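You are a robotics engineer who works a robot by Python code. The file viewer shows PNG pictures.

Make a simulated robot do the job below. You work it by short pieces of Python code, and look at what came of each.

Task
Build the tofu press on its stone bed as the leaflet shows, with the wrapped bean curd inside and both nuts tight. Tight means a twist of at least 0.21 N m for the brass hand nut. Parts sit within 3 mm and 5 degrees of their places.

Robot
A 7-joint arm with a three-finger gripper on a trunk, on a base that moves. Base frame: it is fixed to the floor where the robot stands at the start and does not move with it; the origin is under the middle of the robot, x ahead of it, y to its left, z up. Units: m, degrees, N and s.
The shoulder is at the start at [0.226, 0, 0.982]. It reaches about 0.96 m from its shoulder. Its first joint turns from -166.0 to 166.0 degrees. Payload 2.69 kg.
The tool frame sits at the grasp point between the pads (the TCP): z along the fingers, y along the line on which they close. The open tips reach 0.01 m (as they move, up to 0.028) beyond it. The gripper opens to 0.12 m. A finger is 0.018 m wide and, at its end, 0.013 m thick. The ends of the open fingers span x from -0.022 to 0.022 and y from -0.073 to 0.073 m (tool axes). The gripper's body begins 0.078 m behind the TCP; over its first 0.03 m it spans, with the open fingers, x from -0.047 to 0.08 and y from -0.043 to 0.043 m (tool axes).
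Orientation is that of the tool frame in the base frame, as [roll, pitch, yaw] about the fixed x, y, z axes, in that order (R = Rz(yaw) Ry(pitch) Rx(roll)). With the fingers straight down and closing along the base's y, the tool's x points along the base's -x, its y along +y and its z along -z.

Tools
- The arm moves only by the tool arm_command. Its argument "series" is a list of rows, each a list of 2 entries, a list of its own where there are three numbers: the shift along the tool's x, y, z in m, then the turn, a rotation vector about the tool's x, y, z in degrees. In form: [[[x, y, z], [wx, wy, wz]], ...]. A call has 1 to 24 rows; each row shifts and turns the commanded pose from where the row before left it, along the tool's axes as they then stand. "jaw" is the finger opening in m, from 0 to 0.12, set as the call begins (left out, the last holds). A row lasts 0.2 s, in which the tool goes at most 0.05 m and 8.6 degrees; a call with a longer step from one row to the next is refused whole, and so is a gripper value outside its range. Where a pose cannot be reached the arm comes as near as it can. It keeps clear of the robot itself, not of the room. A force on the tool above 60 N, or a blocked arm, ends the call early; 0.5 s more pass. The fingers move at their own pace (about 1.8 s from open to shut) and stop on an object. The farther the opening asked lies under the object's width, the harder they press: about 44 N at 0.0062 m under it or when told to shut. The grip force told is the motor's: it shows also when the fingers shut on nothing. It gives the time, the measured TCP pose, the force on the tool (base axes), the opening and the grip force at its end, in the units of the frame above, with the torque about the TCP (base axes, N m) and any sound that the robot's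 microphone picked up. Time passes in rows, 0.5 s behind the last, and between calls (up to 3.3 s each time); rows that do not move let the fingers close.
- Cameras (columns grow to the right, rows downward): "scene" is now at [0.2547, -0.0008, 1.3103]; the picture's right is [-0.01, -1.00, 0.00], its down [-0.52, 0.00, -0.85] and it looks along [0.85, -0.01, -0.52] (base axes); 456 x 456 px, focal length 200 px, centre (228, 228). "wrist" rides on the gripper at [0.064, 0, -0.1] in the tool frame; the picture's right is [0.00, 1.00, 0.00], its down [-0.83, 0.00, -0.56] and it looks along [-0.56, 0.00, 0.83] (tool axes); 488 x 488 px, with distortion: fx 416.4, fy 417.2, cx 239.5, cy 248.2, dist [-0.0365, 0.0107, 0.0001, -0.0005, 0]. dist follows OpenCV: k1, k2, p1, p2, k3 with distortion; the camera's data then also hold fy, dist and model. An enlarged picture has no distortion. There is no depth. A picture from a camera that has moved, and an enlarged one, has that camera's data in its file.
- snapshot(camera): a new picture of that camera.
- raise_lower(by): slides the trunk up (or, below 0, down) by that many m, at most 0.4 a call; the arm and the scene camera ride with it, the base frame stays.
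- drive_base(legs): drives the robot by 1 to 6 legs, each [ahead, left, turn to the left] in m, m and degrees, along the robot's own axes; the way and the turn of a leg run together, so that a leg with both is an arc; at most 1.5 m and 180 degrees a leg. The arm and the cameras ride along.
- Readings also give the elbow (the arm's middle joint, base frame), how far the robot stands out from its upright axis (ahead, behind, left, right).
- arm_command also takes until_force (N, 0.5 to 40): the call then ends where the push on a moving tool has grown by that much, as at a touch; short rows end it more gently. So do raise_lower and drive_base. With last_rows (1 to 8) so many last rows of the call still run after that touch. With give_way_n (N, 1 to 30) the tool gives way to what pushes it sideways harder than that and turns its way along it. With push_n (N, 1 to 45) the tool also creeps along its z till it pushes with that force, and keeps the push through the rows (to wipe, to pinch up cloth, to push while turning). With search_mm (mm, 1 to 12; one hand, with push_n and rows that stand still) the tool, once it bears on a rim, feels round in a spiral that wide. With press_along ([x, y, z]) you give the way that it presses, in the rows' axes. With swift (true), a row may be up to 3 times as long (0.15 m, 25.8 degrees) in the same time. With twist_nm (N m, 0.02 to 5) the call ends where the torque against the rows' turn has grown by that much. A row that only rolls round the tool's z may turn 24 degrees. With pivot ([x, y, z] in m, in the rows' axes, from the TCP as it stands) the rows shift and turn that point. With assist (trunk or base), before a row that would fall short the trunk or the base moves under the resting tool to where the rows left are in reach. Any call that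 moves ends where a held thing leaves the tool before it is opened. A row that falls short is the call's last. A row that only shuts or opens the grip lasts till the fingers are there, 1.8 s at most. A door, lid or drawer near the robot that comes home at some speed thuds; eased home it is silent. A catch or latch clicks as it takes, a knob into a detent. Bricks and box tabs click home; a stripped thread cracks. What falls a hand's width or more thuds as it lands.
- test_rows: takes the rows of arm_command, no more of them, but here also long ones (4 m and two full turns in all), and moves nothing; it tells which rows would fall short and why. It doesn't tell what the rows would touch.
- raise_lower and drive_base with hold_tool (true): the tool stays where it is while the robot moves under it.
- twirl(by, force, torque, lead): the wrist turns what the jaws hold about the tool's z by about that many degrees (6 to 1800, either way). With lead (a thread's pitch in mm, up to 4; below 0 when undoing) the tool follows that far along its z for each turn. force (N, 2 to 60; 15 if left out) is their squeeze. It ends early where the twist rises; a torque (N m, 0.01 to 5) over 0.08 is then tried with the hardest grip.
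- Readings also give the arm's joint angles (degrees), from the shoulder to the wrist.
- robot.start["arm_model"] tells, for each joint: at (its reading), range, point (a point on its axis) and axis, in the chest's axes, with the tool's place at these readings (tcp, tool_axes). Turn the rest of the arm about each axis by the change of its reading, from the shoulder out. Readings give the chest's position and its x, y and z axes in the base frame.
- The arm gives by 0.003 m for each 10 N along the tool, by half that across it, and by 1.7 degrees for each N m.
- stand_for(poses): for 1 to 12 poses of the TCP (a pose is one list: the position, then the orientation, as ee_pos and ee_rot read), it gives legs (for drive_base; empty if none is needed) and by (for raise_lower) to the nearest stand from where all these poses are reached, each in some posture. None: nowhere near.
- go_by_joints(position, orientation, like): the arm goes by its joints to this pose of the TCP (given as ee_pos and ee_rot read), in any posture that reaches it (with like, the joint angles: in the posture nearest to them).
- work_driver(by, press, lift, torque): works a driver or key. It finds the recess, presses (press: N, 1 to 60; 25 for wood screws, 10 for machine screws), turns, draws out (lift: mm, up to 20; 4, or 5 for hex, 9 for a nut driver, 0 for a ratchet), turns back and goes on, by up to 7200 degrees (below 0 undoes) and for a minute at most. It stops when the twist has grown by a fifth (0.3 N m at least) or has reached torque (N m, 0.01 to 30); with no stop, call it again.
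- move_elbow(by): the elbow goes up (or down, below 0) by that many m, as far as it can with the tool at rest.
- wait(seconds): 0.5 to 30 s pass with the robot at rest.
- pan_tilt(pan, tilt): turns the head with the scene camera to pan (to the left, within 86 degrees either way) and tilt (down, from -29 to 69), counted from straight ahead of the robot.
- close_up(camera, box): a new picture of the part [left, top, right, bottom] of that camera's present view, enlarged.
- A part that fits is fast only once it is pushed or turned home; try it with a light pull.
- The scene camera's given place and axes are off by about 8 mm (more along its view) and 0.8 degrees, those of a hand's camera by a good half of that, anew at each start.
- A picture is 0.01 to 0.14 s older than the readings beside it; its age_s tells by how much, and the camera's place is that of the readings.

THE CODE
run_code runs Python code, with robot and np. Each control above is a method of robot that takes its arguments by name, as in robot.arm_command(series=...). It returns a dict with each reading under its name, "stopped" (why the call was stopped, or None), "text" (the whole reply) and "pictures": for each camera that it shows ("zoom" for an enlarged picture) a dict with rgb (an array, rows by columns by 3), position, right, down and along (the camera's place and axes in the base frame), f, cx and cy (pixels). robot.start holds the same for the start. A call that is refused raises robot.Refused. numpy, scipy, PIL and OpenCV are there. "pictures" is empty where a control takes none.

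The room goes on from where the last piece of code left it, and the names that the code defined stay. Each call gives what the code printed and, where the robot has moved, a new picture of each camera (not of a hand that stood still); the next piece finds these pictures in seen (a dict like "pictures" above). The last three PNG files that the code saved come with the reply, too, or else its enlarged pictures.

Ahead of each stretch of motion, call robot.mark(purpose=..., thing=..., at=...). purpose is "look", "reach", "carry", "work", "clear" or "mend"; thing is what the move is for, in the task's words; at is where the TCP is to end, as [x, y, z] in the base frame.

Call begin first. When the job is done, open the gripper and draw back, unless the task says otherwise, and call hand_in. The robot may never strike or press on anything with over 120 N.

Request:
begin()

```text
The code runs in /workdir/runs/start0.
clock: 0.0
ee_pos: [0.3274, -0.4178, 0.9724]
ee_rot: [180.0, 0.1, 179.9]
force: [-0.1, 0.5, 1.0]
wrist_torque: [0.01, 0.02, 0.02]
finger_gap: 0.12
grip_force: 0.1
joint angles: [17.7, 110.8, 70.3, 106.6, -116.1, -101.6, -130.7]
elbow: [0.533, -0.1298, 1.1206]
trunk travel left (down, up): [-0.559, 0.055]
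robot x, y, heading: [0.0, 0.0036, -0.1]
stands out: [0.607, 0.306, 0.306, 0.5]
chest position: [0.1248, -0.0011, 0.9822]
chest axes: [[1.0, 0.0, 0.0], [0.0, 1.0, 0.0], [0.0, 0.0, 1.0]]
head pan, tilt: [-0.5, 31.6]
at 0 s; pictures: scene, wrist
```

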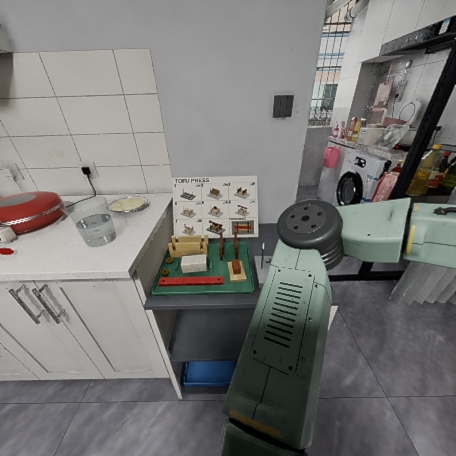

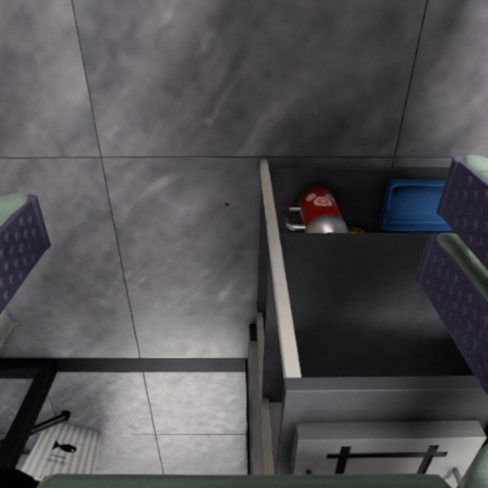

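```python
from PIL import Image
import cv2
def save(p,name,scale=1):
    im=Image.fromarray(np.asarray(p['rgb']).astype(np.uint8))
    if scale!=1: im=im.resize((int(im.width*scale),int(im.height*scale)),Image.LANCZOS)
    im.save(name)
r=robot.close_up(camera='scene',box=[168,168,264,244])
print(r['text']); print({k:v for k,v in r['pictures']['zoom'].items() if k!='rgb'}, r['pictures']['zoom']['rgb'].shape)
save(r['pictures']['zoom'],'a.png',2)
r=robot.close_up(camera='scene',box=[145,205,275,315])
save(r['pictures']['zoom'],'b.png',2)
print(robot.start['arm_model'])
print(robot.start.keys())
```

```text
4.75 times; it has an f, cx and cy of its own
{'position': array([ 2.5470e-01, -8.0000e-04,  1.3103e+00]), 'right': array([-0.0081, -1.    ,  0.    ]), 'down': array([-0.5233,  0.0042, -0.8522]), 'along': array([ 0.8521, -0.0069, -0.5233]), 'f': 950.0, 'cx': 285.0, 'cy': 332.5, 'age_s': 0.026} (456, 456, 3)
{'at': [17.66, 110.84, 70.25, 106.64, -116.12, -101.57, -130.67], 'range': [[-164.0, 164.0], [-66.0, 124.0], [-147.0, 147.0], [2.0, 147.0], [-164.0, 164.0], [-115.0, 115.0], [-172.0, 172.0]], 'point': [[0.1, 0.0, 0.1], [0.1, 0.0, 0.0], [0.1962, -0.0306, 0.0384], [0.4065, -0.1324, 0.1392], [0.359, -0.2363, 0.1776], [0.2027, -0.4182, 0.2267], [0.2027, -0.4182, 0.1567]], 'axis': [[0.0, 0.0, -1.0], [-0.3034, -0.9528, 0.0], [0.8905, -0.2836, 0.3558], [0.2166, -0.4236, -0.8796], [-0.6384, -0.7431, 0.2006], [-0.7585, 0.6517, 0.0], [0.0, -0.0001, -1.0]], 'slides': [False, False, False, False, False, False, False], 'tcp': [0.2027, -0.4182, -0.0087], 'tool_axes': [[-1.0, 0.0, 0.0], [0.0, 1.0, -0.0001], [0.0, -0.0001, -1.0]]}
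dict_keys(['stopped', 'text', 'clock', 'ee_pos', 'ee_rot', 'force', 'wrist_torque', 'finger_gap', 'grip_force', 'joint angles', 'elbow', 'trunk travel left (down, up)', 'robot x, y, heading', 'stands out', 'chest position', 'chest axes', 'head pan, tilt', 'pictures', 'arm_model'])
at 0 s; pictures: a.png, b.png
```

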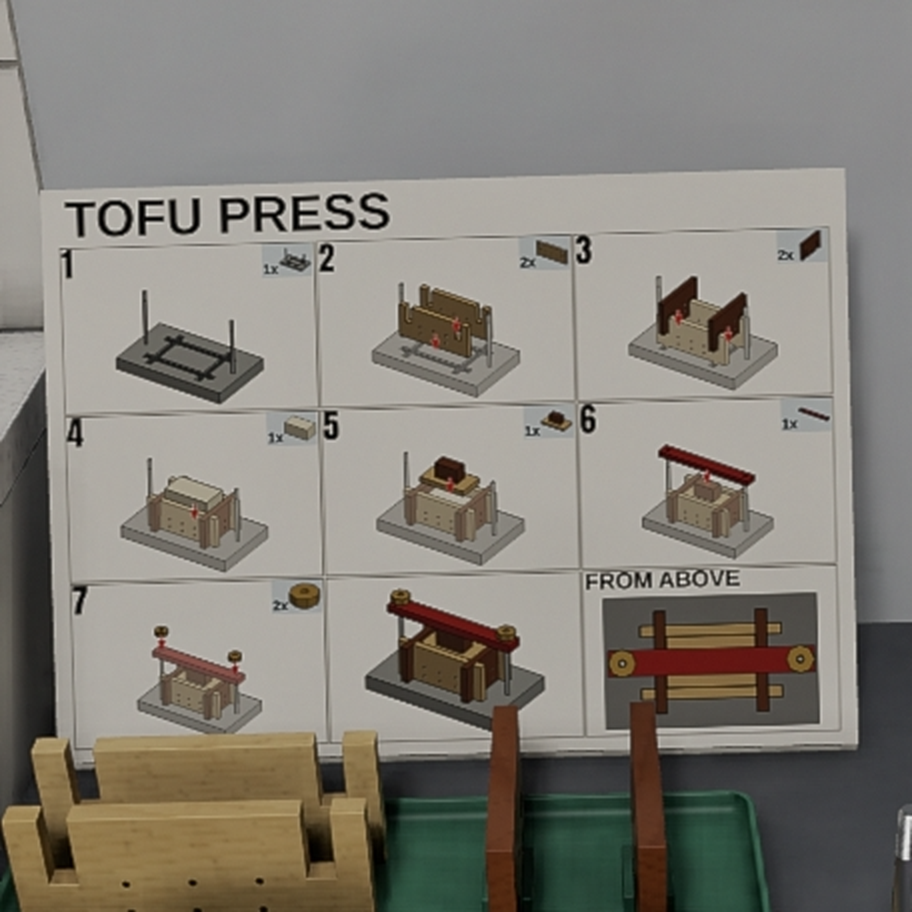

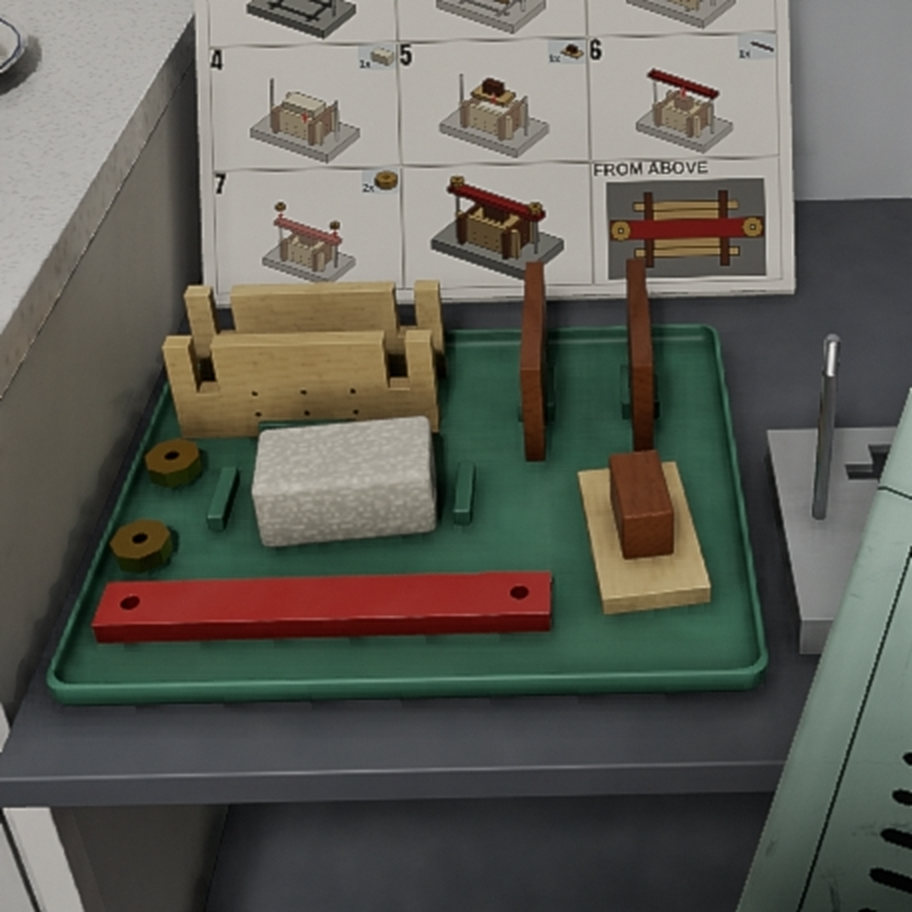

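```python
Z={}
def zoom(cam,box,name,scale=2):
    r=robot.close_up(camera=cam,box=box)
    p=r['pictures']['zoom']; Z[name]=p
    save(p,name+'.png',scale); return p
zoom('scene',[172,178,218,224],'l1',2.2)
zoom('scene',[214,178,260,224],'l2',2.2)
zoom('scene',[196,200,258,262],'l3',2.2)
```

```text
at 0 s; pictures: l1.png, l2.png, l3.png
```

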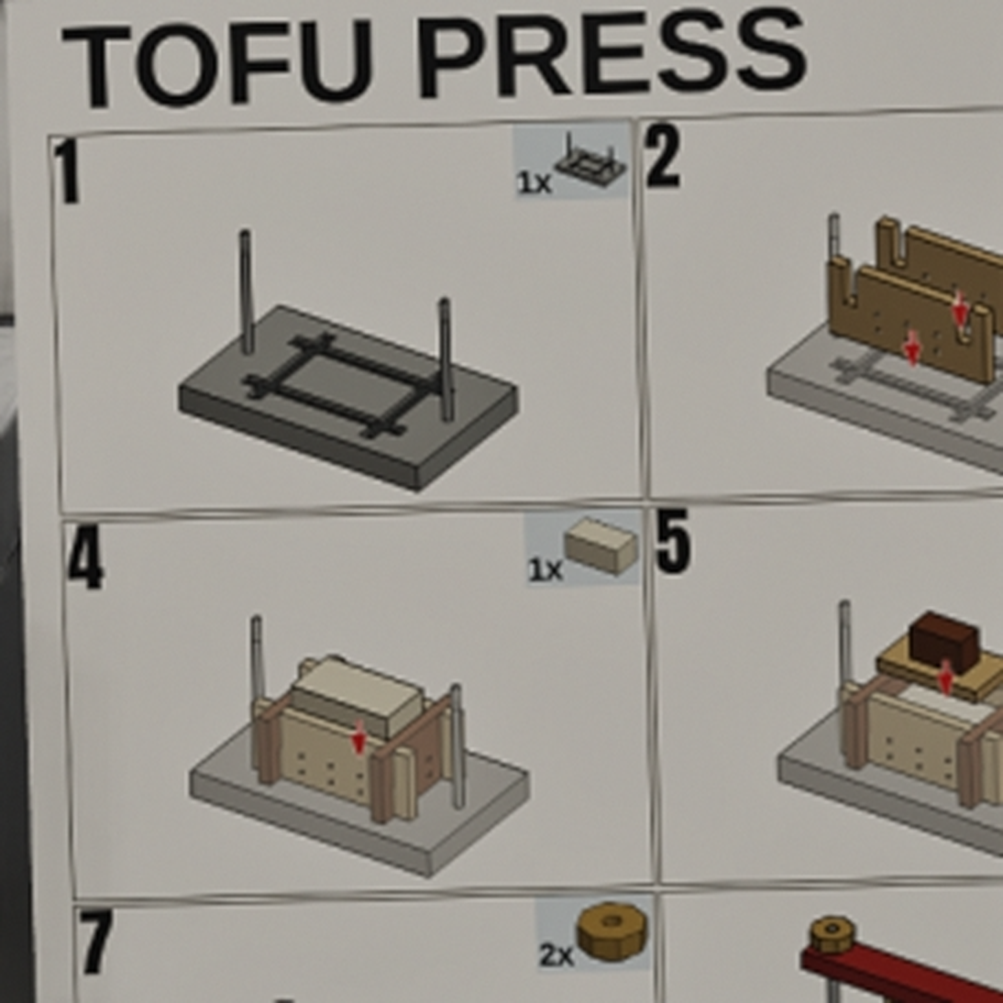

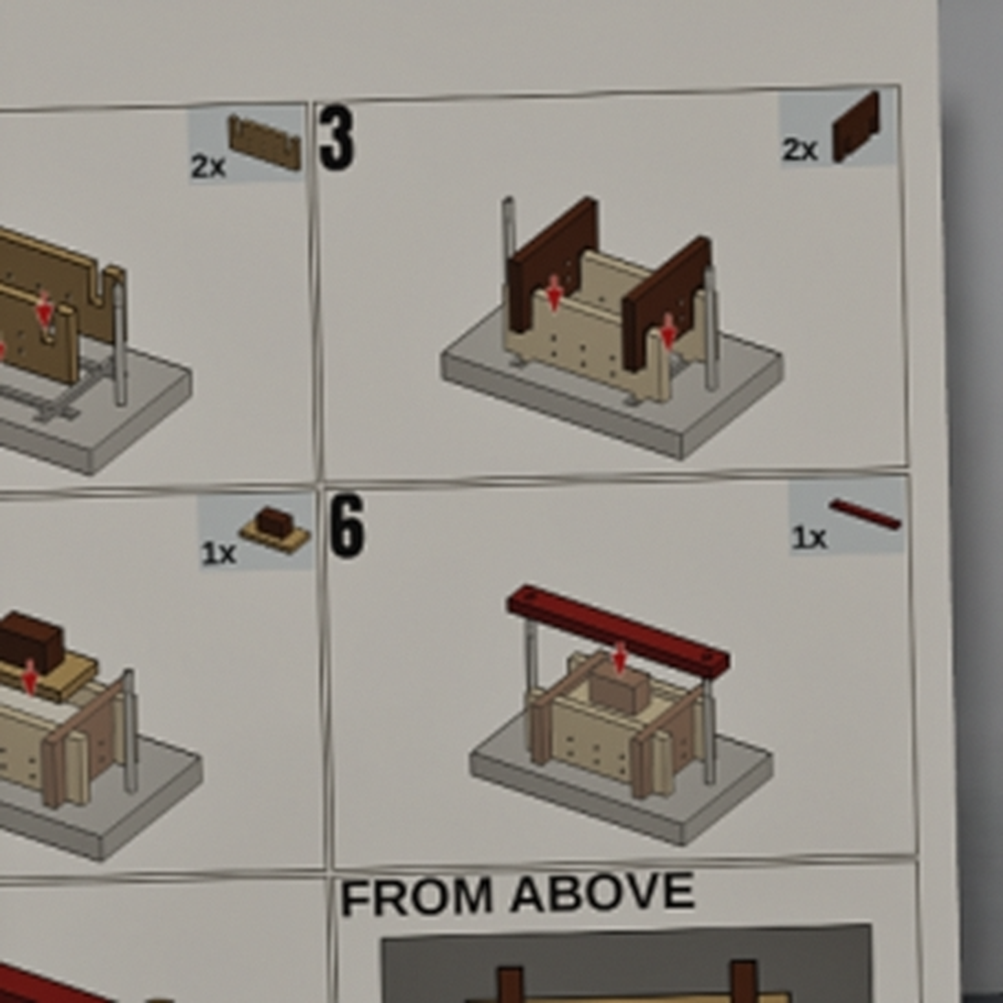

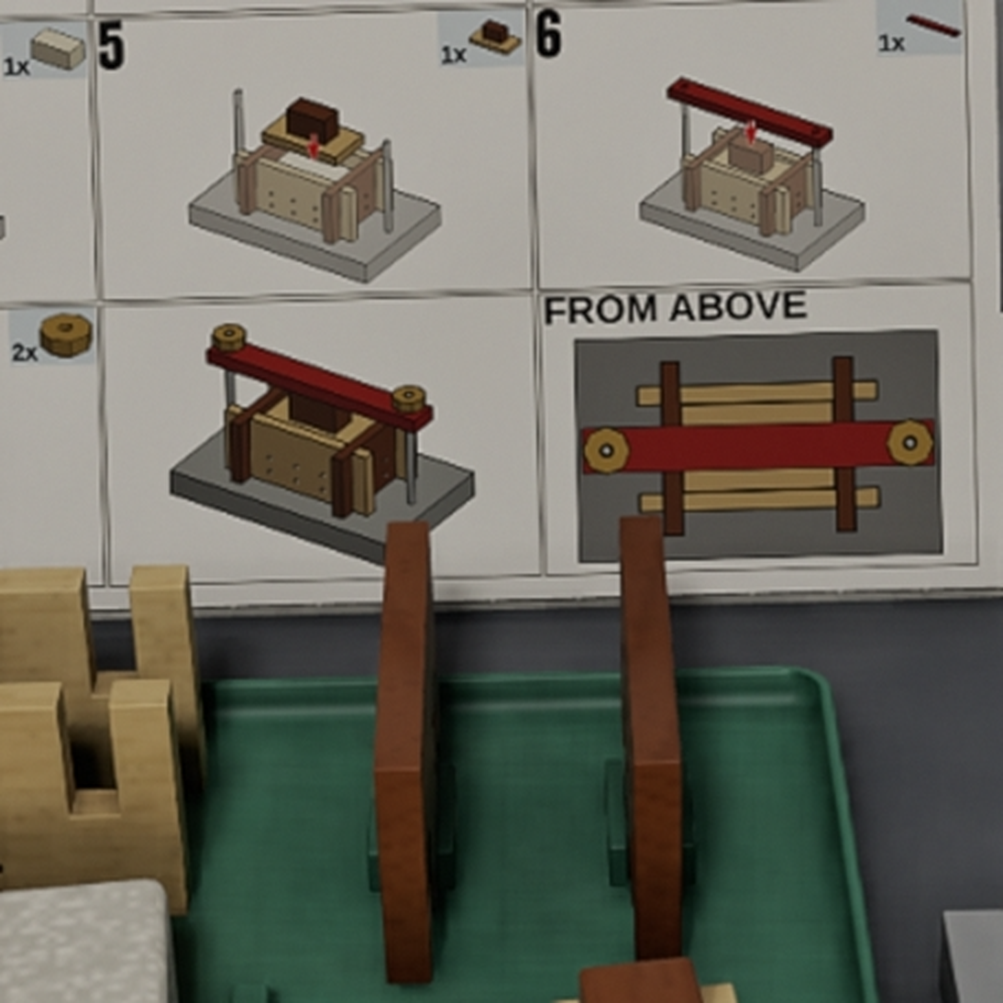

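```python
zoom('scene',[148,228,224,304],'t1',2.2)
zoom('scene',[205,225,281,301],'t2',2.2)
zoom('wrist',[280,280,488,488],'w1',2)
```

```text
at 0 s; pictures: t1.png, t2.png, w1.png
```

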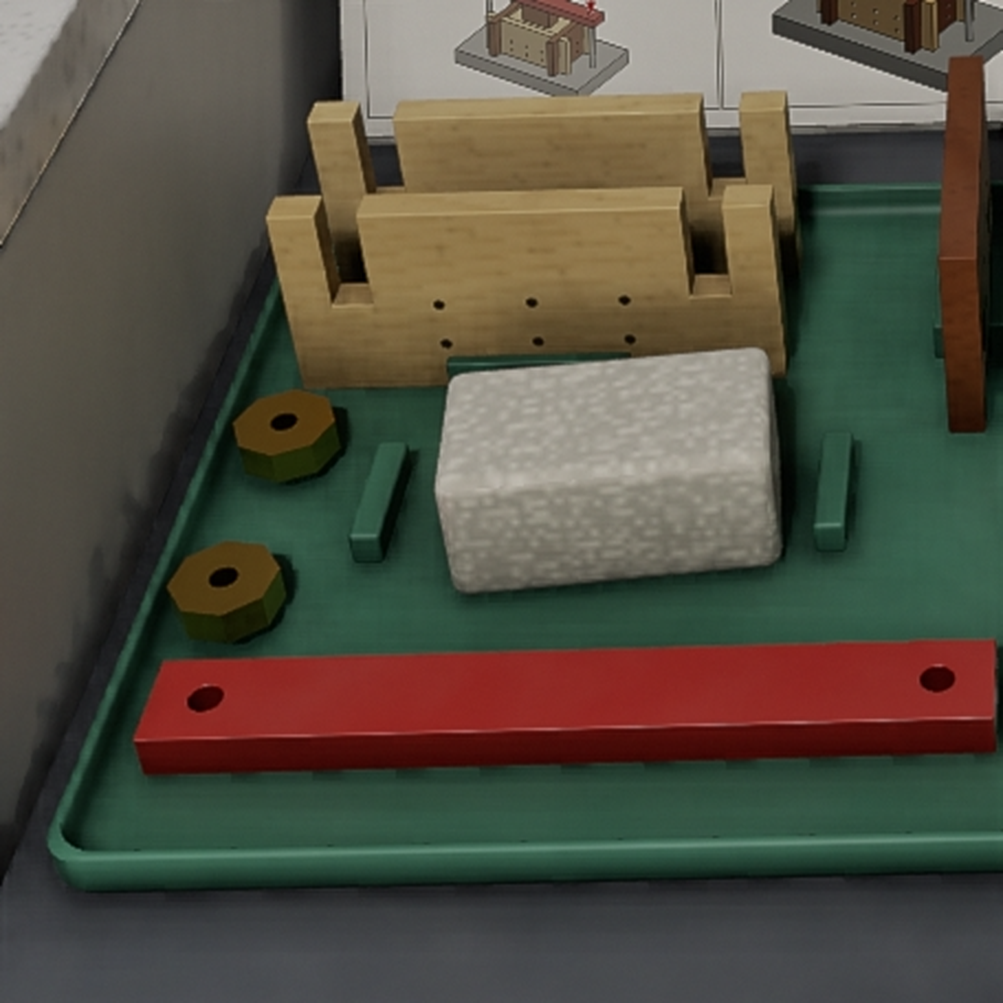

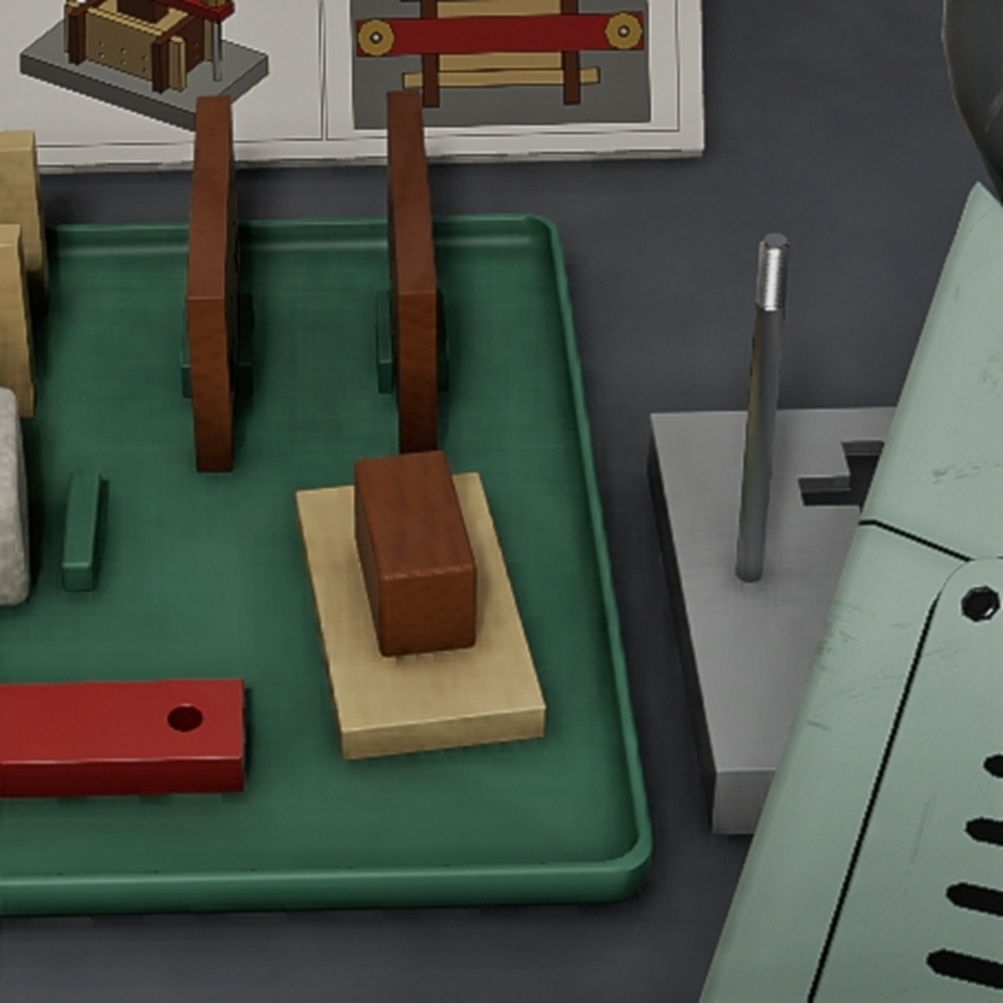

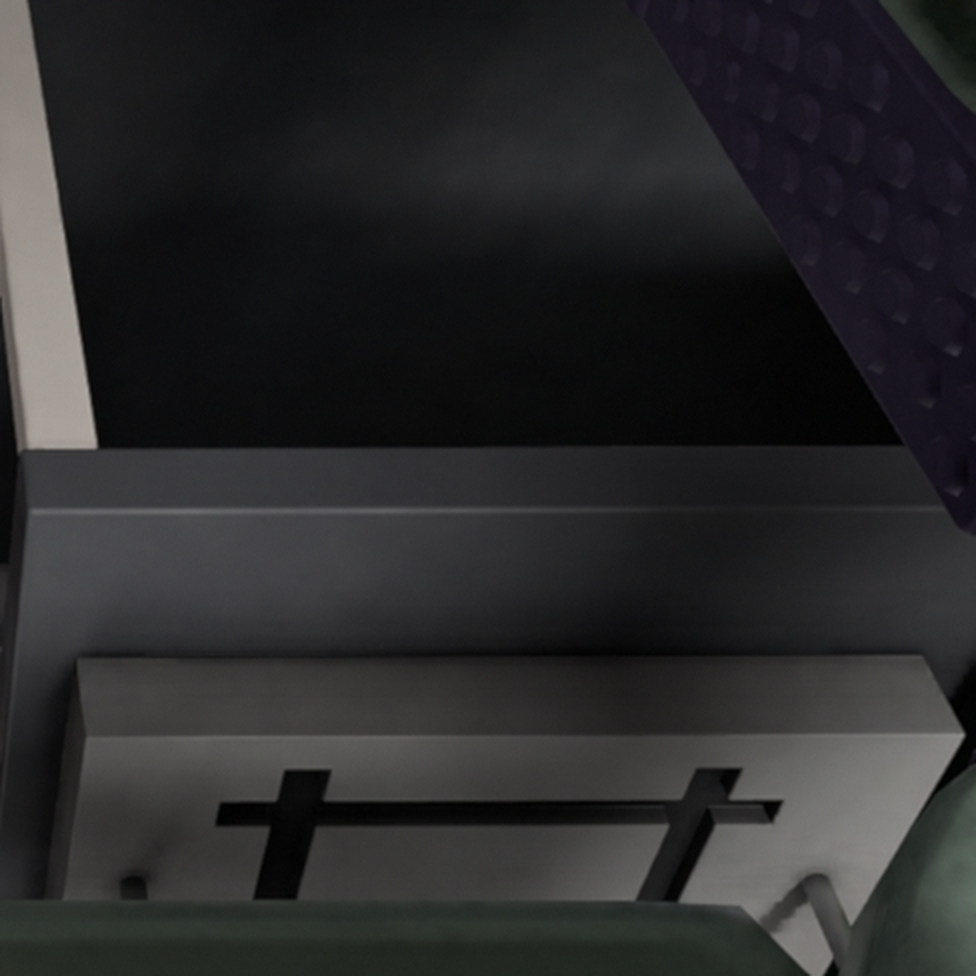

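```python
from scipy.spatial.transform import Rotation as Rot
np.set_printoptions(precision=4,suppress=True,linewidth=150)
SC={'l1':2.2,'l2':2.2,'l3':2.2,'t1':2.2,'t2':2.2,'w1':2}
def zoom(cam,box,name,scale=2):
    r=robot.close_up(camera=cam,box=box)
    p=r['pictures']['zoom']; Z[name]=p; SC[name]=scale; p['cam']=cam
    save(p,name+'.png',scale); return p
def ray(name,u,v):
    p=Z[name]; s=SC[name]
    x=(u/s-p['cx'])/p['f']; y=(v/s-p['cy'])/p.get('fy',p['f'])
    d=np.array(p['along'])+x*np.array(p['right'])+y*np.array(p['down'])
    return np.array(p['position']),d/np.linalg.norm(d)
def onz(name,u,v,z):
    o,d=ray(name,u,v); return o+d*(z-o[2])/d[2]
def tri(*obs):
    A=np.zeros((3,3));b=np.zeros(3);rs=[ray(*o) for o in obs]
    for o,d in rs:
        M=np.eye(3)-np.outer(d,d);A+=M;b+=M@o
    X=np.linalg.solve(A,b)
    return X,[round(float(np.linalg.norm(np.cross(X-o,d))),4) for o,d in rs]
print({k:v for k,v in Z['w1'].items() if k!='rgb'})
print({k:v for k,v in robot.start['pictures']['wrist'].items() if k!='rgb'})
print(tri(('t2',716,771),('w1',964,734)))
print(tri(('t2',713,833),('w1',923,656)))
print(tri(('t2',749,575),('w1',818,882)))
```

```text
{'position': array([ 0.2631, -0.4171,  1.0722]), 'right': array([-0.0035,  1.    , -0.0017]), 'down': array([0.8309, 0.0039, 0.5563]), 'along': array([ 0.5563,  0.0005, -0.831 ]), 'f': 951.9, 'cx': -92.8, 'cy': -71.9, 'age_s': 0.047}
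{'position': array([ 0.2631, -0.4171,  1.0722]), 'right': array([-0.0035,  1.    , -0.0017]), 'down': array([0.8309, 0.0039, 0.5563]), 'along': array([ 0.5563,  0.0005, -0.831 ]), 'f': 416.4, 'cx': 239.5, 'cy': 248.2, 'fy': 417.2, 'dist': array([-0.0365,  0.0107,  0.0001, -0.0005,  0.    ]), 'model': 'radial', 'age_s': 0.047}
(array([ 0.7401, -0.1114,  0.7832]), [0.0036, 0.0036])
(array([ 0.7387, -0.1122,  0.7612]), [0.0037, 0.0037])
(array([ 0.8107, -0.1303,  0.7855]), [0.004, 0.004])
at 0 s; pictures: none, as the robot has not moved
```

```python
zt=0.76
def height(name,uvb,uvt,zb):
    B=onz(name,*uvb,zb); o,d=ray(name,*uvt)
    t=np.dot((B-o)[:2],d[:2])/np.dot(d[:2],d[:2]); return B,(o+t*d)
print('bed FL',height('t2',(713,833),(716,771),zt))
print('bed BL',onz('t2',651,414,.784))
print('post',height('t2',(749,575),(776,240),.784))
for uv in [(964,734),(87,737),(818,882),(134,886),(221,802),(783,801),(286,771),(330,770),(698,770),(742,769),(216,826)]: print('w',uv,onz('w1',*uv,.784))
zf=zt+0.003
print('long front L',height('t1',(303,388),(266,214),zf))
print('long front R',height('t1',(786,375),(774,200),zf))
print('dark1',height('t2',(197,471),(189,299),zf),height('t2',(232,471),(225,298),zf))
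print('lid',height('t2',(344,758),(342,730),zf),height('t2',(543,737),(546,708),zf))
print('bar',height('t1',(144,774),(135,740),zf),height('t1',(994,751),(996,716),zf))
print('tofu',height('t1',(458,594),(436,481),zf),height('t1',(782,563),(778,448),zf))
print('nut',height('t1',(234,643),(228,614),zf))
for uv in [(266,214),(774,200),(272,198),(772,185),(308,116),(788,104),(313,101),(786,91)]: print(uv,onz('t1',*uv,.835))
for uv in [(189,299),(225,298),(198,97),(230,96),(399,293),(436,292),(387,92),(420,91)]: print(uv,onz('t2',*uv,.835))
print(onz('t1',283,422,.777),onz('t1',223,577,.777))
```

```text
bed FL (array([ 0.7444, -0.1143,  0.76  ]), array([ 0.7446, -0.1132,  0.7832]))
bed BL [ 0.8894 -0.1135  0.784 ]
post (array([ 0.8177, -0.1329,  0.784 ]), array([ 0.8184, -0.1298,  0.9016]))
w (964, 734) [ 0.7325 -0.1136  0.784 ]
w (87, 737) [ 0.7353 -0.344   0.784 ]
w (818, 882) [ 0.8058 -0.1302  0.784 ]
w (134, 886) [ 0.8093 -0.3245  0.784 ]
w (221, 802) [ 0.7659 -0.3049  0.784 ]
w (783, 801) [ 0.7645 -0.152   0.784 ]
w (286, 771) [ 0.7508 -0.2893  0.784 ]
w (330, 770) [ 0.7503 -0.2776  0.784 ]
w (698, 770) [ 0.7497 -0.179   0.784 ]
w (742, 769) [ 0.7491 -0.1674  0.784 ]
w (216, 826) [ 0.7779 -0.3048  0.784 ]
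long front L (array([0.9108, 0.2346, 0.763 ]), array([0.9105, 0.2355, 0.8319]))
long front R (array([0.916 , 0.0807, 0.763 ]), array([0.916 , 0.0807, 0.8323]))
dark1 (array([0.8882, 0.0274, 0.763 ]), array([0.8882, 0.0284, 0.8303])) (array([0.8881, 0.0165, 0.763 ]), array([0.8881, 0.0176, 0.8306]))
lid (array([ 0.7689, -0.0161,  0.763 ]), array([ 0.769 , -0.0154,  0.7737])) (array([ 0.7762, -0.0713,  0.763 ]), array([ 0.7761, -0.0716,  0.7742]))
bar (array([0.7513, 0.2397, 0.763 ]), array([0.7512, 0.2398, 0.7759])) (array([0.7575, 0.0119, 0.763 ]), array([0.7575, 0.0112, 0.7763]))
tofu (array([0.8182, 0.168 , 0.763 ]), array([0.8179, 0.169 , 0.8066])) (array([0.8302, 0.0751, 0.763 ]), array([0.8303, 0.0739, 0.8072]))
nut (array([0.7992, 0.228 , 0.763 ]), array([0.7993, 0.2278, 0.7742]))
(266, 214) [0.9063 0.234  0.835 ]
(774, 200) [0.9123 0.0802 0.835 ]
(272, 198) [0.9146 0.2342 0.835 ]
(772, 185) [0.9202 0.0815 0.835 ]
(308, 116) [0.9594 0.2337 0.835 ]
(788, 104) [0.9651 0.0801 0.835 ]
(313, 101) [0.9681 0.2341 0.835 ]
(786, 91) [0.9727 0.0813 0.835 ]
(189, 299) [0.8819 0.0281 0.835 ]
(225, 298) [0.8823 0.0174 0.835 ]
(198, 97) [0.9925 0.0283 0.835 ]
(230, 96) [0.993  0.0177 0.835 ]
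(399, 293) [ 0.8843 -0.0343  0.835 ]
(436, 292) [ 0.8847 -0.0453  0.835 ]
(387, 92) [ 0.995  -0.0346  0.835 ]
(420, 91) [ 0.9956 -0.0456  0.835 ]
[0.878  0.2309 0.777 ] [0.8111 0.2319 0.777 ]
at 0 s; pictures: none, as the robot has not moved
```

```python
zoom('scene',[110,180,340,410],'c1',2.2)
zoom('scene',[115,250,191,326],'c2',2.2)
poses=[[0.97,0.157,0.82,180,0,-90],[0.97,0.157,0.99,180,0,-90],[0.78,-0.228,0.83,180,0,-90],[0.94,-0.04,0.99,180,0,180],[0.81,-0.325,0.92,180,0,180],[0.77,0.125,0.78,180,0,-90],[0.878,0.231,0.78,180,0,180]]
r=robot.stand_for(poses=poses);print(r['text'])
```

```text
legs: [[0.225, 0.075, 0.0]]
by: 0.0
at 0 s; pictures: scene, wrist, c1.png, c2.png
```

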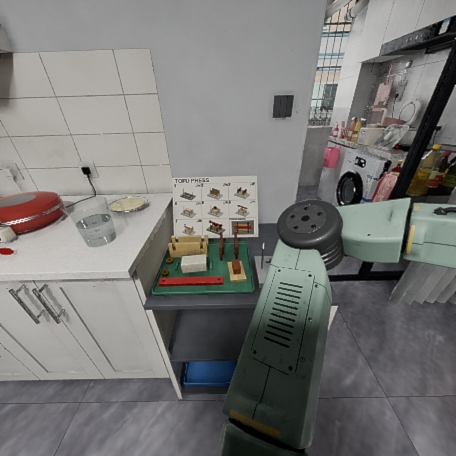

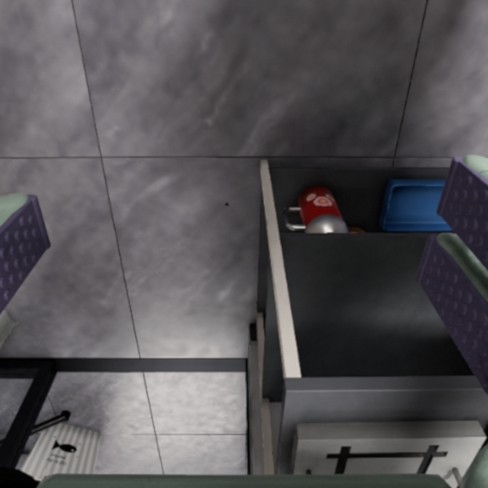

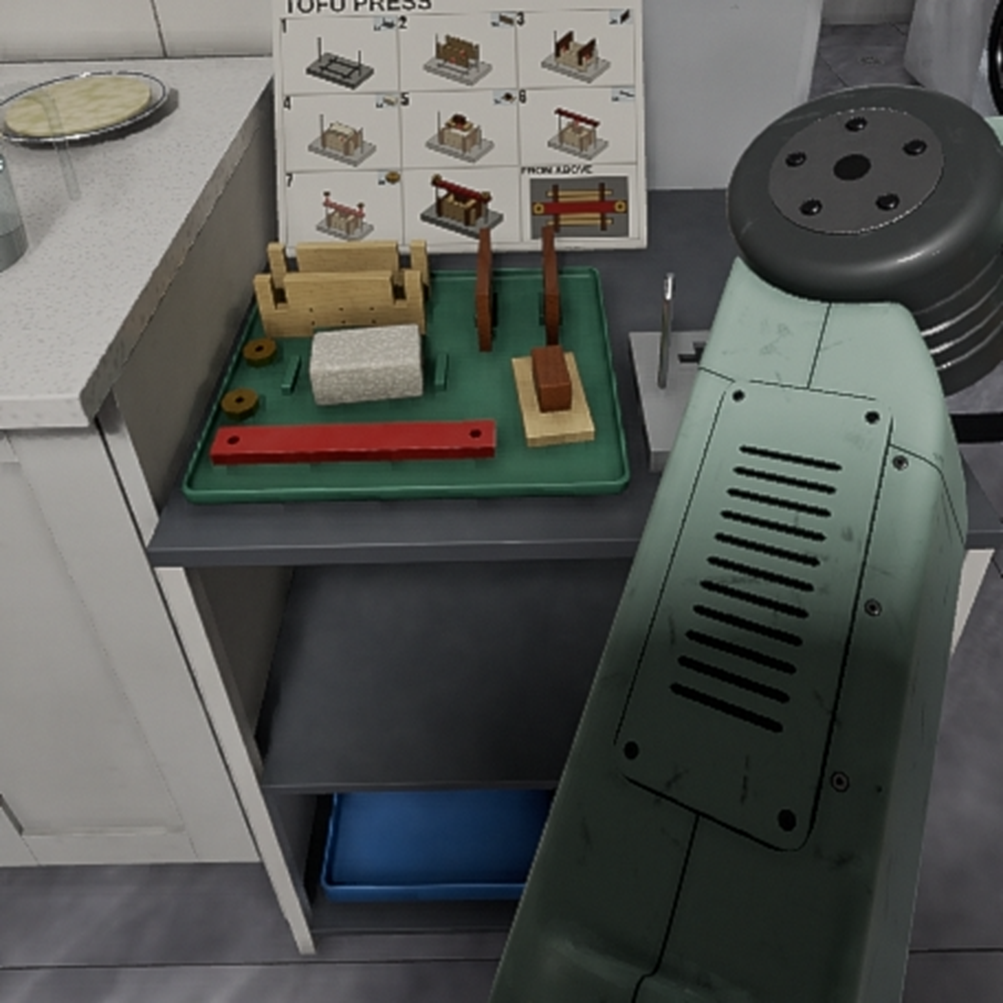

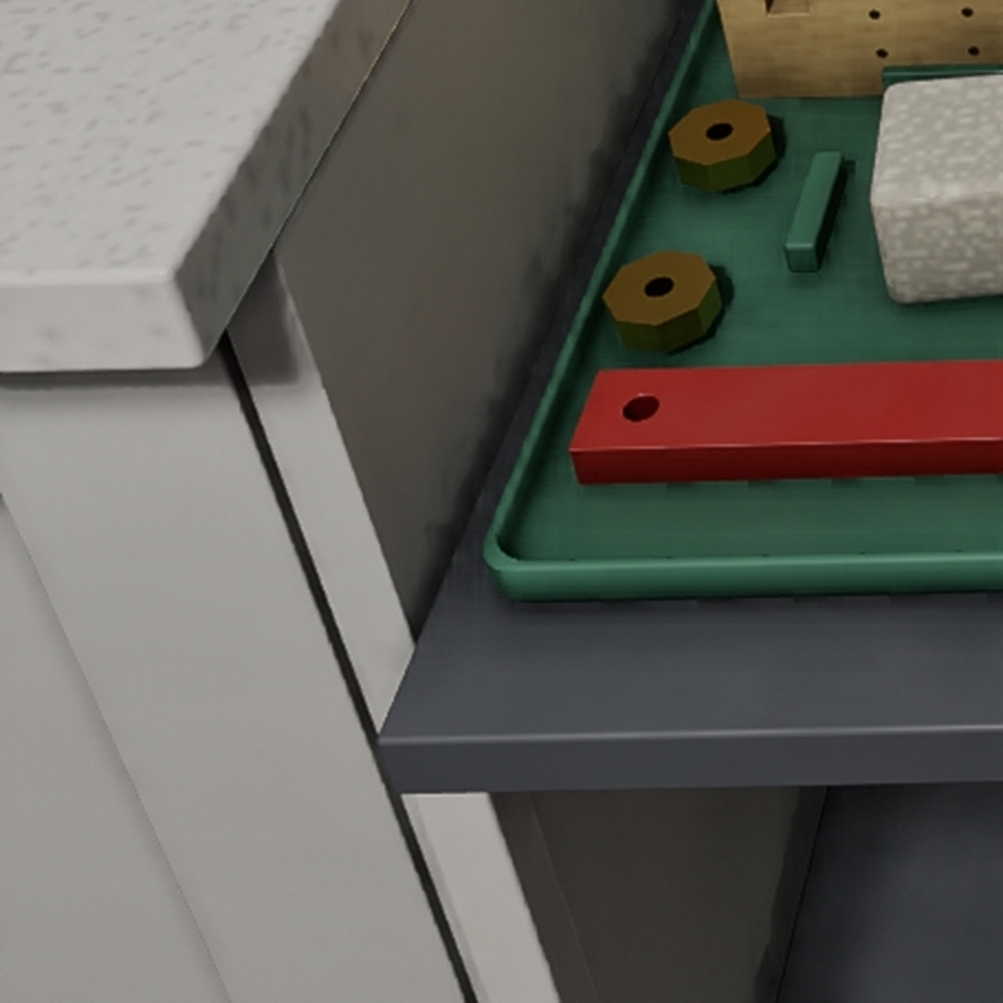

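```python
print('cart FL',onz('c2',380,740,.76),'floor',onz('c1',300,953,0),onz('c1',315,952,0),onz('c1',200,863,0.1))
for z in (.86,.88,.9,.92): print(z,onz('c2',174,278,z),onz('c1',272,63,z))
print('leaflet',onz('t2',703,156,.76),onz('c1',700,190,.76))
AM=robot.start['arm_model']
Q0=np.array(AM['at']);PT=np.array(AM['point']);AX=np.array(AM['axis']);AX/=np.linalg.norm(AX,axis=1)[:,None];RG=np.array(AM['range'])
def fk(q,chest,hd=0):
    R=np.eye(3);t=np.zeros(3);pts=[]
    for i in range(7):
        pts.append(R@PT[i]+t)
        Ri=Rot.from_rotvec(AX[i]*np.radians(q[i]-Q0[i])).as_matrix()
        t=t+R@(PT[i]-Ri@PT[i]);R=R@Ri
    H=Rot.from_euler('z',hd,degrees=True).as_matrix()
    return H@(R@np.array(AM['tcp'])+t)+chest,H@R@np.array(AM['tool_axes']).T,np.array(pts)@H.T+chest
from scipy.optimize import least_squares
def RM(rpy): return Rot.from_euler('xyz',rpy,degrees=True).as_matrix()
def ik(p,R,q0,chest,w=1e-5):
    def f(q):
        P,RR,_=fk(q,chest)
        return np.r_[P-p,0.3*Rot.from_matrix(RR@R.T).as_rotvec(),w*(q-q0)]
    s=least_squares(f,np.clip(q0,RG[:,0]+.01,RG[:,1]-.01),bounds=(RG[:,0],RG[:,1]))
    return s.x,np.linalg.norm(s.fun[:6])
print(fk(np.zeros(7),np.zeros(3)))
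def path(q,wps,chest):
    P,R,_=fk(q,chest)
    for w in wps:
        p=np.array(w[:3]);R1=RM([180,0,w[3]])
        rv=Rot.from_matrix(R1@R.T).as_rotvec()
        for s in np.linspace(0,1,11)[1:]:
            q,e=ik(P+s*(p-P),Rot.from_rotvec(rv*s).as_matrix()@R,q,chest)
        print(w,q.round(0),round(e,4),'elbow',fk(q,chest)[2][3].round(2))
        P,R=p,R1
    return q
for yw in (90,-90):
  for ch in ([0.1248+0.25,0,0.982],):
    print(yw,ch)
    path(Q0,[[0.81,-0.228,1.0,yw],[0.917,0.157,0.95,yw],[0.917,0.157,0.82,yw],[0.97,0.157,0.98,yw],[0.85,-0.228,0.98,yw],[0.78,-0.228,0.84,yw],[0.94,0.02,0.98,180],[0.94,0.02,0.82,180],[0.81,-0.28,0.84,180],[0.81,0.23,0.78,180],[0.81,-0.325,0.92,180]],np.array(ch))
```

```text
cart FL [0.6734 0.2665 0.76  ] floor [0.6825 0.2536 0.    ] [0.6833 0.2358 0.    ] [0.737 0.371 0.1  ]
0.86 [0.7284 0.3134 0.86  ] [1.3705 0.3195 0.86  ]
0.88 [0.7073 0.2994 0.88  ] [1.321  0.3053 0.88  ]
0.9 [0.6863 0.2855 0.9   ] [1.2714 0.2911 0.9   ]
0.92 [0.6653 0.2715 0.92  ] [1.2218 0.2768 0.92  ]
leaflet [ 1.0669 -0.1558  0.76  ] [ 1.1954 -0.2404  0.76  ]
(array([ 0.1   ,  0.0001, -0.9555]), array([[-1.    , -0.    ,  0.0001],
       [-0.    ,  1.    , -0.    ],
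       [-0.0001, -0.    , -1.    ]]), array([[ 0.1   ,  0.    ,  0.1   ],
       [ 0.1   ,  0.    ,  0.    ],
       [ 0.1   ,  0.    , -0.108 ],
       [ 0.1352,  0.    , -0.36  ],
       [ 0.0999,  0.0001, -0.4752],
       [ 0.0999,  0.0001, -0.7201],
       [ 0.0999,  0.    , -0.7901]]))
90 [0.3748, 0, 0.982]
[0.81, -0.228, 1.0, 90] [ -21.  101.   59.  108. -113. -115.   -6.] 0.0 elbow [0.81 0.09 1.07]
[0.917, 0.157, 0.95, 90] [ -68.   95.   63.  101. -101. -115.   54.] 0.0 elbow [0.64 0.32 1.03]
[0.917, 0.157, 0.82, 90] [ -72.   84.   75.  109.  -89. -107.   54.] 0.0 elbow [0.62 0.33 0.95]
[0.97, 0.157, 0.98, 90] [ -61.  100.   66.   87. -100. -115.   59.] 0.0 elbow [0.67 0.29 1.06]
[0.85, -0.228, 0.98, 90] [ -26.  111.   70.  104. -116. -103.    5.] 0.0 elbow [0.79 0.12 1.12]
[0.78, -0.228, 0.84, 90] [ -28.  103.   81.  126. -106.  -90.   -9.] 0.0 elbow [0.8  0.13 1.07]
[0.94, 0.02, 0.98, 180] [ -58.  115.   75.   99. -117.  -99.  -47.] 0.0 elbow [0.68 0.26 1.14]
[0.94, 0.02, 0.82, 180] [ -58.  104.   89.  110. -104.  -86.  -51.] 0.0 elbow [0.69 0.28 1.07]
[0.81, -0.28, 0.84, 180] [ -20.  111.   89.  115. -109.  -83.  -94.] 0.0 elbow [0.8  0.08 1.11]
[0.81, 0.23, 0.78, 180] [-96.  99.  89. 123. -98. -86. -26.] 0.0 elbow [0.47 0.36 1.04]
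[0.81, -0.325, 0.92, 180] [ -13.  120.   87.  104. -120.  -86.  -91.] 0.0 elbow [0.79 0.04 1.16]
-90 [0.3748, 0, 0.982]
[0.81, -0.228, 1.0, -90] [ -32.  124.   73.  108. -128.  -93. -172.] 0.0054 elbow [0.74 0.13 1.19]
[0.917, 0.157, 0.95, -90] [ -73.  105.   72.  101. -109. -104. -123.] 0.0 elbow [0.61 0.32 1.09]
[0.917, 0.157, 0.82, -90] [ -74.   96.   83.  109.  -98.  -95. -125.] 0.0 elbow [0.6  0.34 1.02]
[0.97, 0.157, 0.98, -90] [ -64.  108.   73.   87. -108. -107. -119.] 0.0 elbow [0.65 0.29 1.1 ]
[0.85, -0.228, 0.98, -90] [ -29.  120.   76.  104. -123.  -94. -170.] 0.0 elbow [0.76 0.12 1.17]
[0.78, -0.228, 0.84, -90] [ -31.  124.   93.  123. -122.  -70. -172.] 0.0263 elbow [0.75 0.12 1.18]
[0.94, 0.02, 0.98, 180] [ -56.  109.   71.   99. -113. -105.  -49.] 0.0 elbow [0.69 0.26 1.11]
[0.94, 0.02, 0.82, 180] [-58.  98.  85. 110. -99. -92. -52.] 0.0 elbow [0.69 0.28 1.03]
[0.81, -0.28, 0.84, 180] [ -19.  104.   85.  115. -105.  -89.  -96.] 0.0 elbow [0.81 0.08 1.07]
[0.81, 0.23, 0.78, 180] [-96.  92.  86. 123. -94. -92. -27.] 0.0 elbow [0.47 0.36 1.  ]
[0.81, -0.325, 0.92, 180] [ -12.  115.   83.  104. -116.  -91.  -93.] 0.0 elbow [0.8  0.04 1.14]
at 0 s; pictures: none, as the robot has not moved
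```

```python
robot.mark(purpose='reach',thing='long wall',at=[0.557,-0.418,0.972])
LOG=[]
def rep(r,full=False):
    global last
    last=r; LOG.append({k:v for k,v in r.items() if k!='pictures'})
    if full: print(r['text'])
    else: print('t',r['clock'],'pos',r['ee_pos'],'rot',r['ee_rot'],'F',r['force'],'T',r['wrist_torque'],'gap',r['finger_gap'],r['grip_force'],'elb',r['elbow'],'q',r['joint angles'],'STOP' if r['stopped'] else '',r['stopped'] or '')
    return r
rep(robot.drive_base(legs=[[0.23,0,0]]),True)
```

```text
clock: 2.0
ee_pos: [0.5627, -0.4168, 0.9718]
ee_rot: [179.9, 0.0, -179.8]
force: [0.7, -0.5, 1.2]
wrist_torque: [0.0, 0.04, 0.0]
finger_gap: 0.12
grip_force: 0.0
joint angles: [17.7, 110.8, 70.3, 106.6, -116.1, -101.6, -130.7]
elbow: [0.7665, -0.1312, 1.1201]
trunk travel left (down, up): [-0.559, 0.055]
robot x, y, heading: [0.2343, -0.0021, 0.4]
stands out: [0.607, 0.306, 0.306, 0.5]
chest position: [0.3596, 0.0006, 0.981]
chest axes: [[1.0, 0.003, -0.0001], [-0.003, 1.0, 0.0], [0.0001, 0.0, 1.0]]
head pan, tilt: [-0.5, 31.6]
at 2 s; pictures: scene, wrist
```

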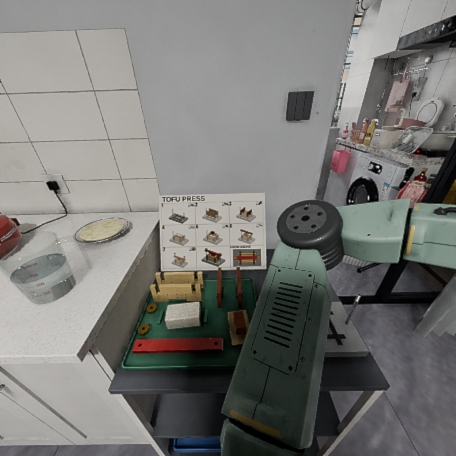

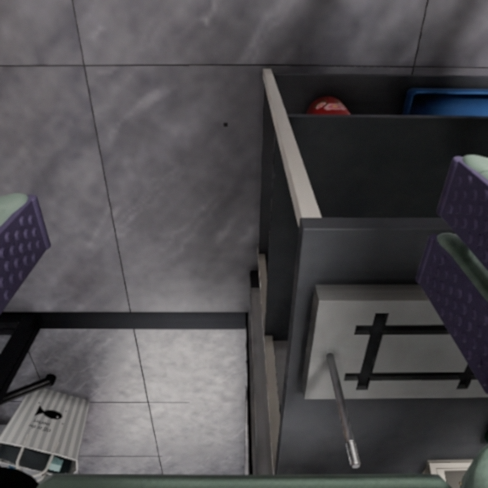

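```python
r=robot.close_up(camera='wrist',box=[285,272,488,475]); print(r.keys(), r['text'])
r=robot.snapshot(camera='wrist'); print(r.keys(), r['text']); print({k:v for k,v in r['pictures']['wrist'].items() if k!='rgb'})
p=zoom('wrist',[285,272,488,475],'w2',2); print({k:v for k,v in p.items() if k!='rgb'})
p=zoom('scene',[125,255,255,385],'s2',2.2); print({k:v for k,v in p.items() if k!='rgb'})
zoom('scene',[0,190,200,390],'s3',2.2)
```

```text
dict_keys(['stopped', 'text', '2.34 times; it has an f, cx and cy of its own', 'pictures']) 2.34 times; it has an f, cx and cy of its own
dict_keys(['stopped', 'text', 'taken', 'pictures']) taken
{'position': array([ 0.4985, -0.4156,  1.0722]), 'right': array([-0.0074,  1.    , -0.0001]), 'down': array([0.8313, 0.0062, 0.5557]), 'along': array([ 0.5557,  0.0041, -0.8313]), 'f': 416.4, 'cx': 239.5, 'cy': 248.2, 'fy': 417.2, 'dist': array([-0.0365,  0.0107,  0.0001, -0.0005,  0.    ]), 'model': 'radial', 'age_s': 0.04}
{'position': array([ 0.4985, -0.4156,  1.0722]), 'right': array([-0.0074,  1.    , -0.0001]), 'down': array([0.8313, 0.0062, 0.5557]), 'along': array([ 0.5557,  0.0041, -0.8313]), 'f': 975.9, 'cx': -106.8, 'cy': -54.7, 'age_s': 0.04, 'cam': 'wrist'}
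{'position': array([0.4874, 0.0002, 1.3103]), 'right': array([-0.0051, -1.    ,  0.    ]), 'down': array([-0.5234,  0.0027, -0.8521]), 'along': array([ 0.8521, -0.0044, -0.5234]), 'f': 701.5, 'cx': 361.3, 'cy': -94.7, 'age_s': 0.019, 'cam': 'scene'}
at 2 s; pictures: w2.png, s2.png, s3.png
```

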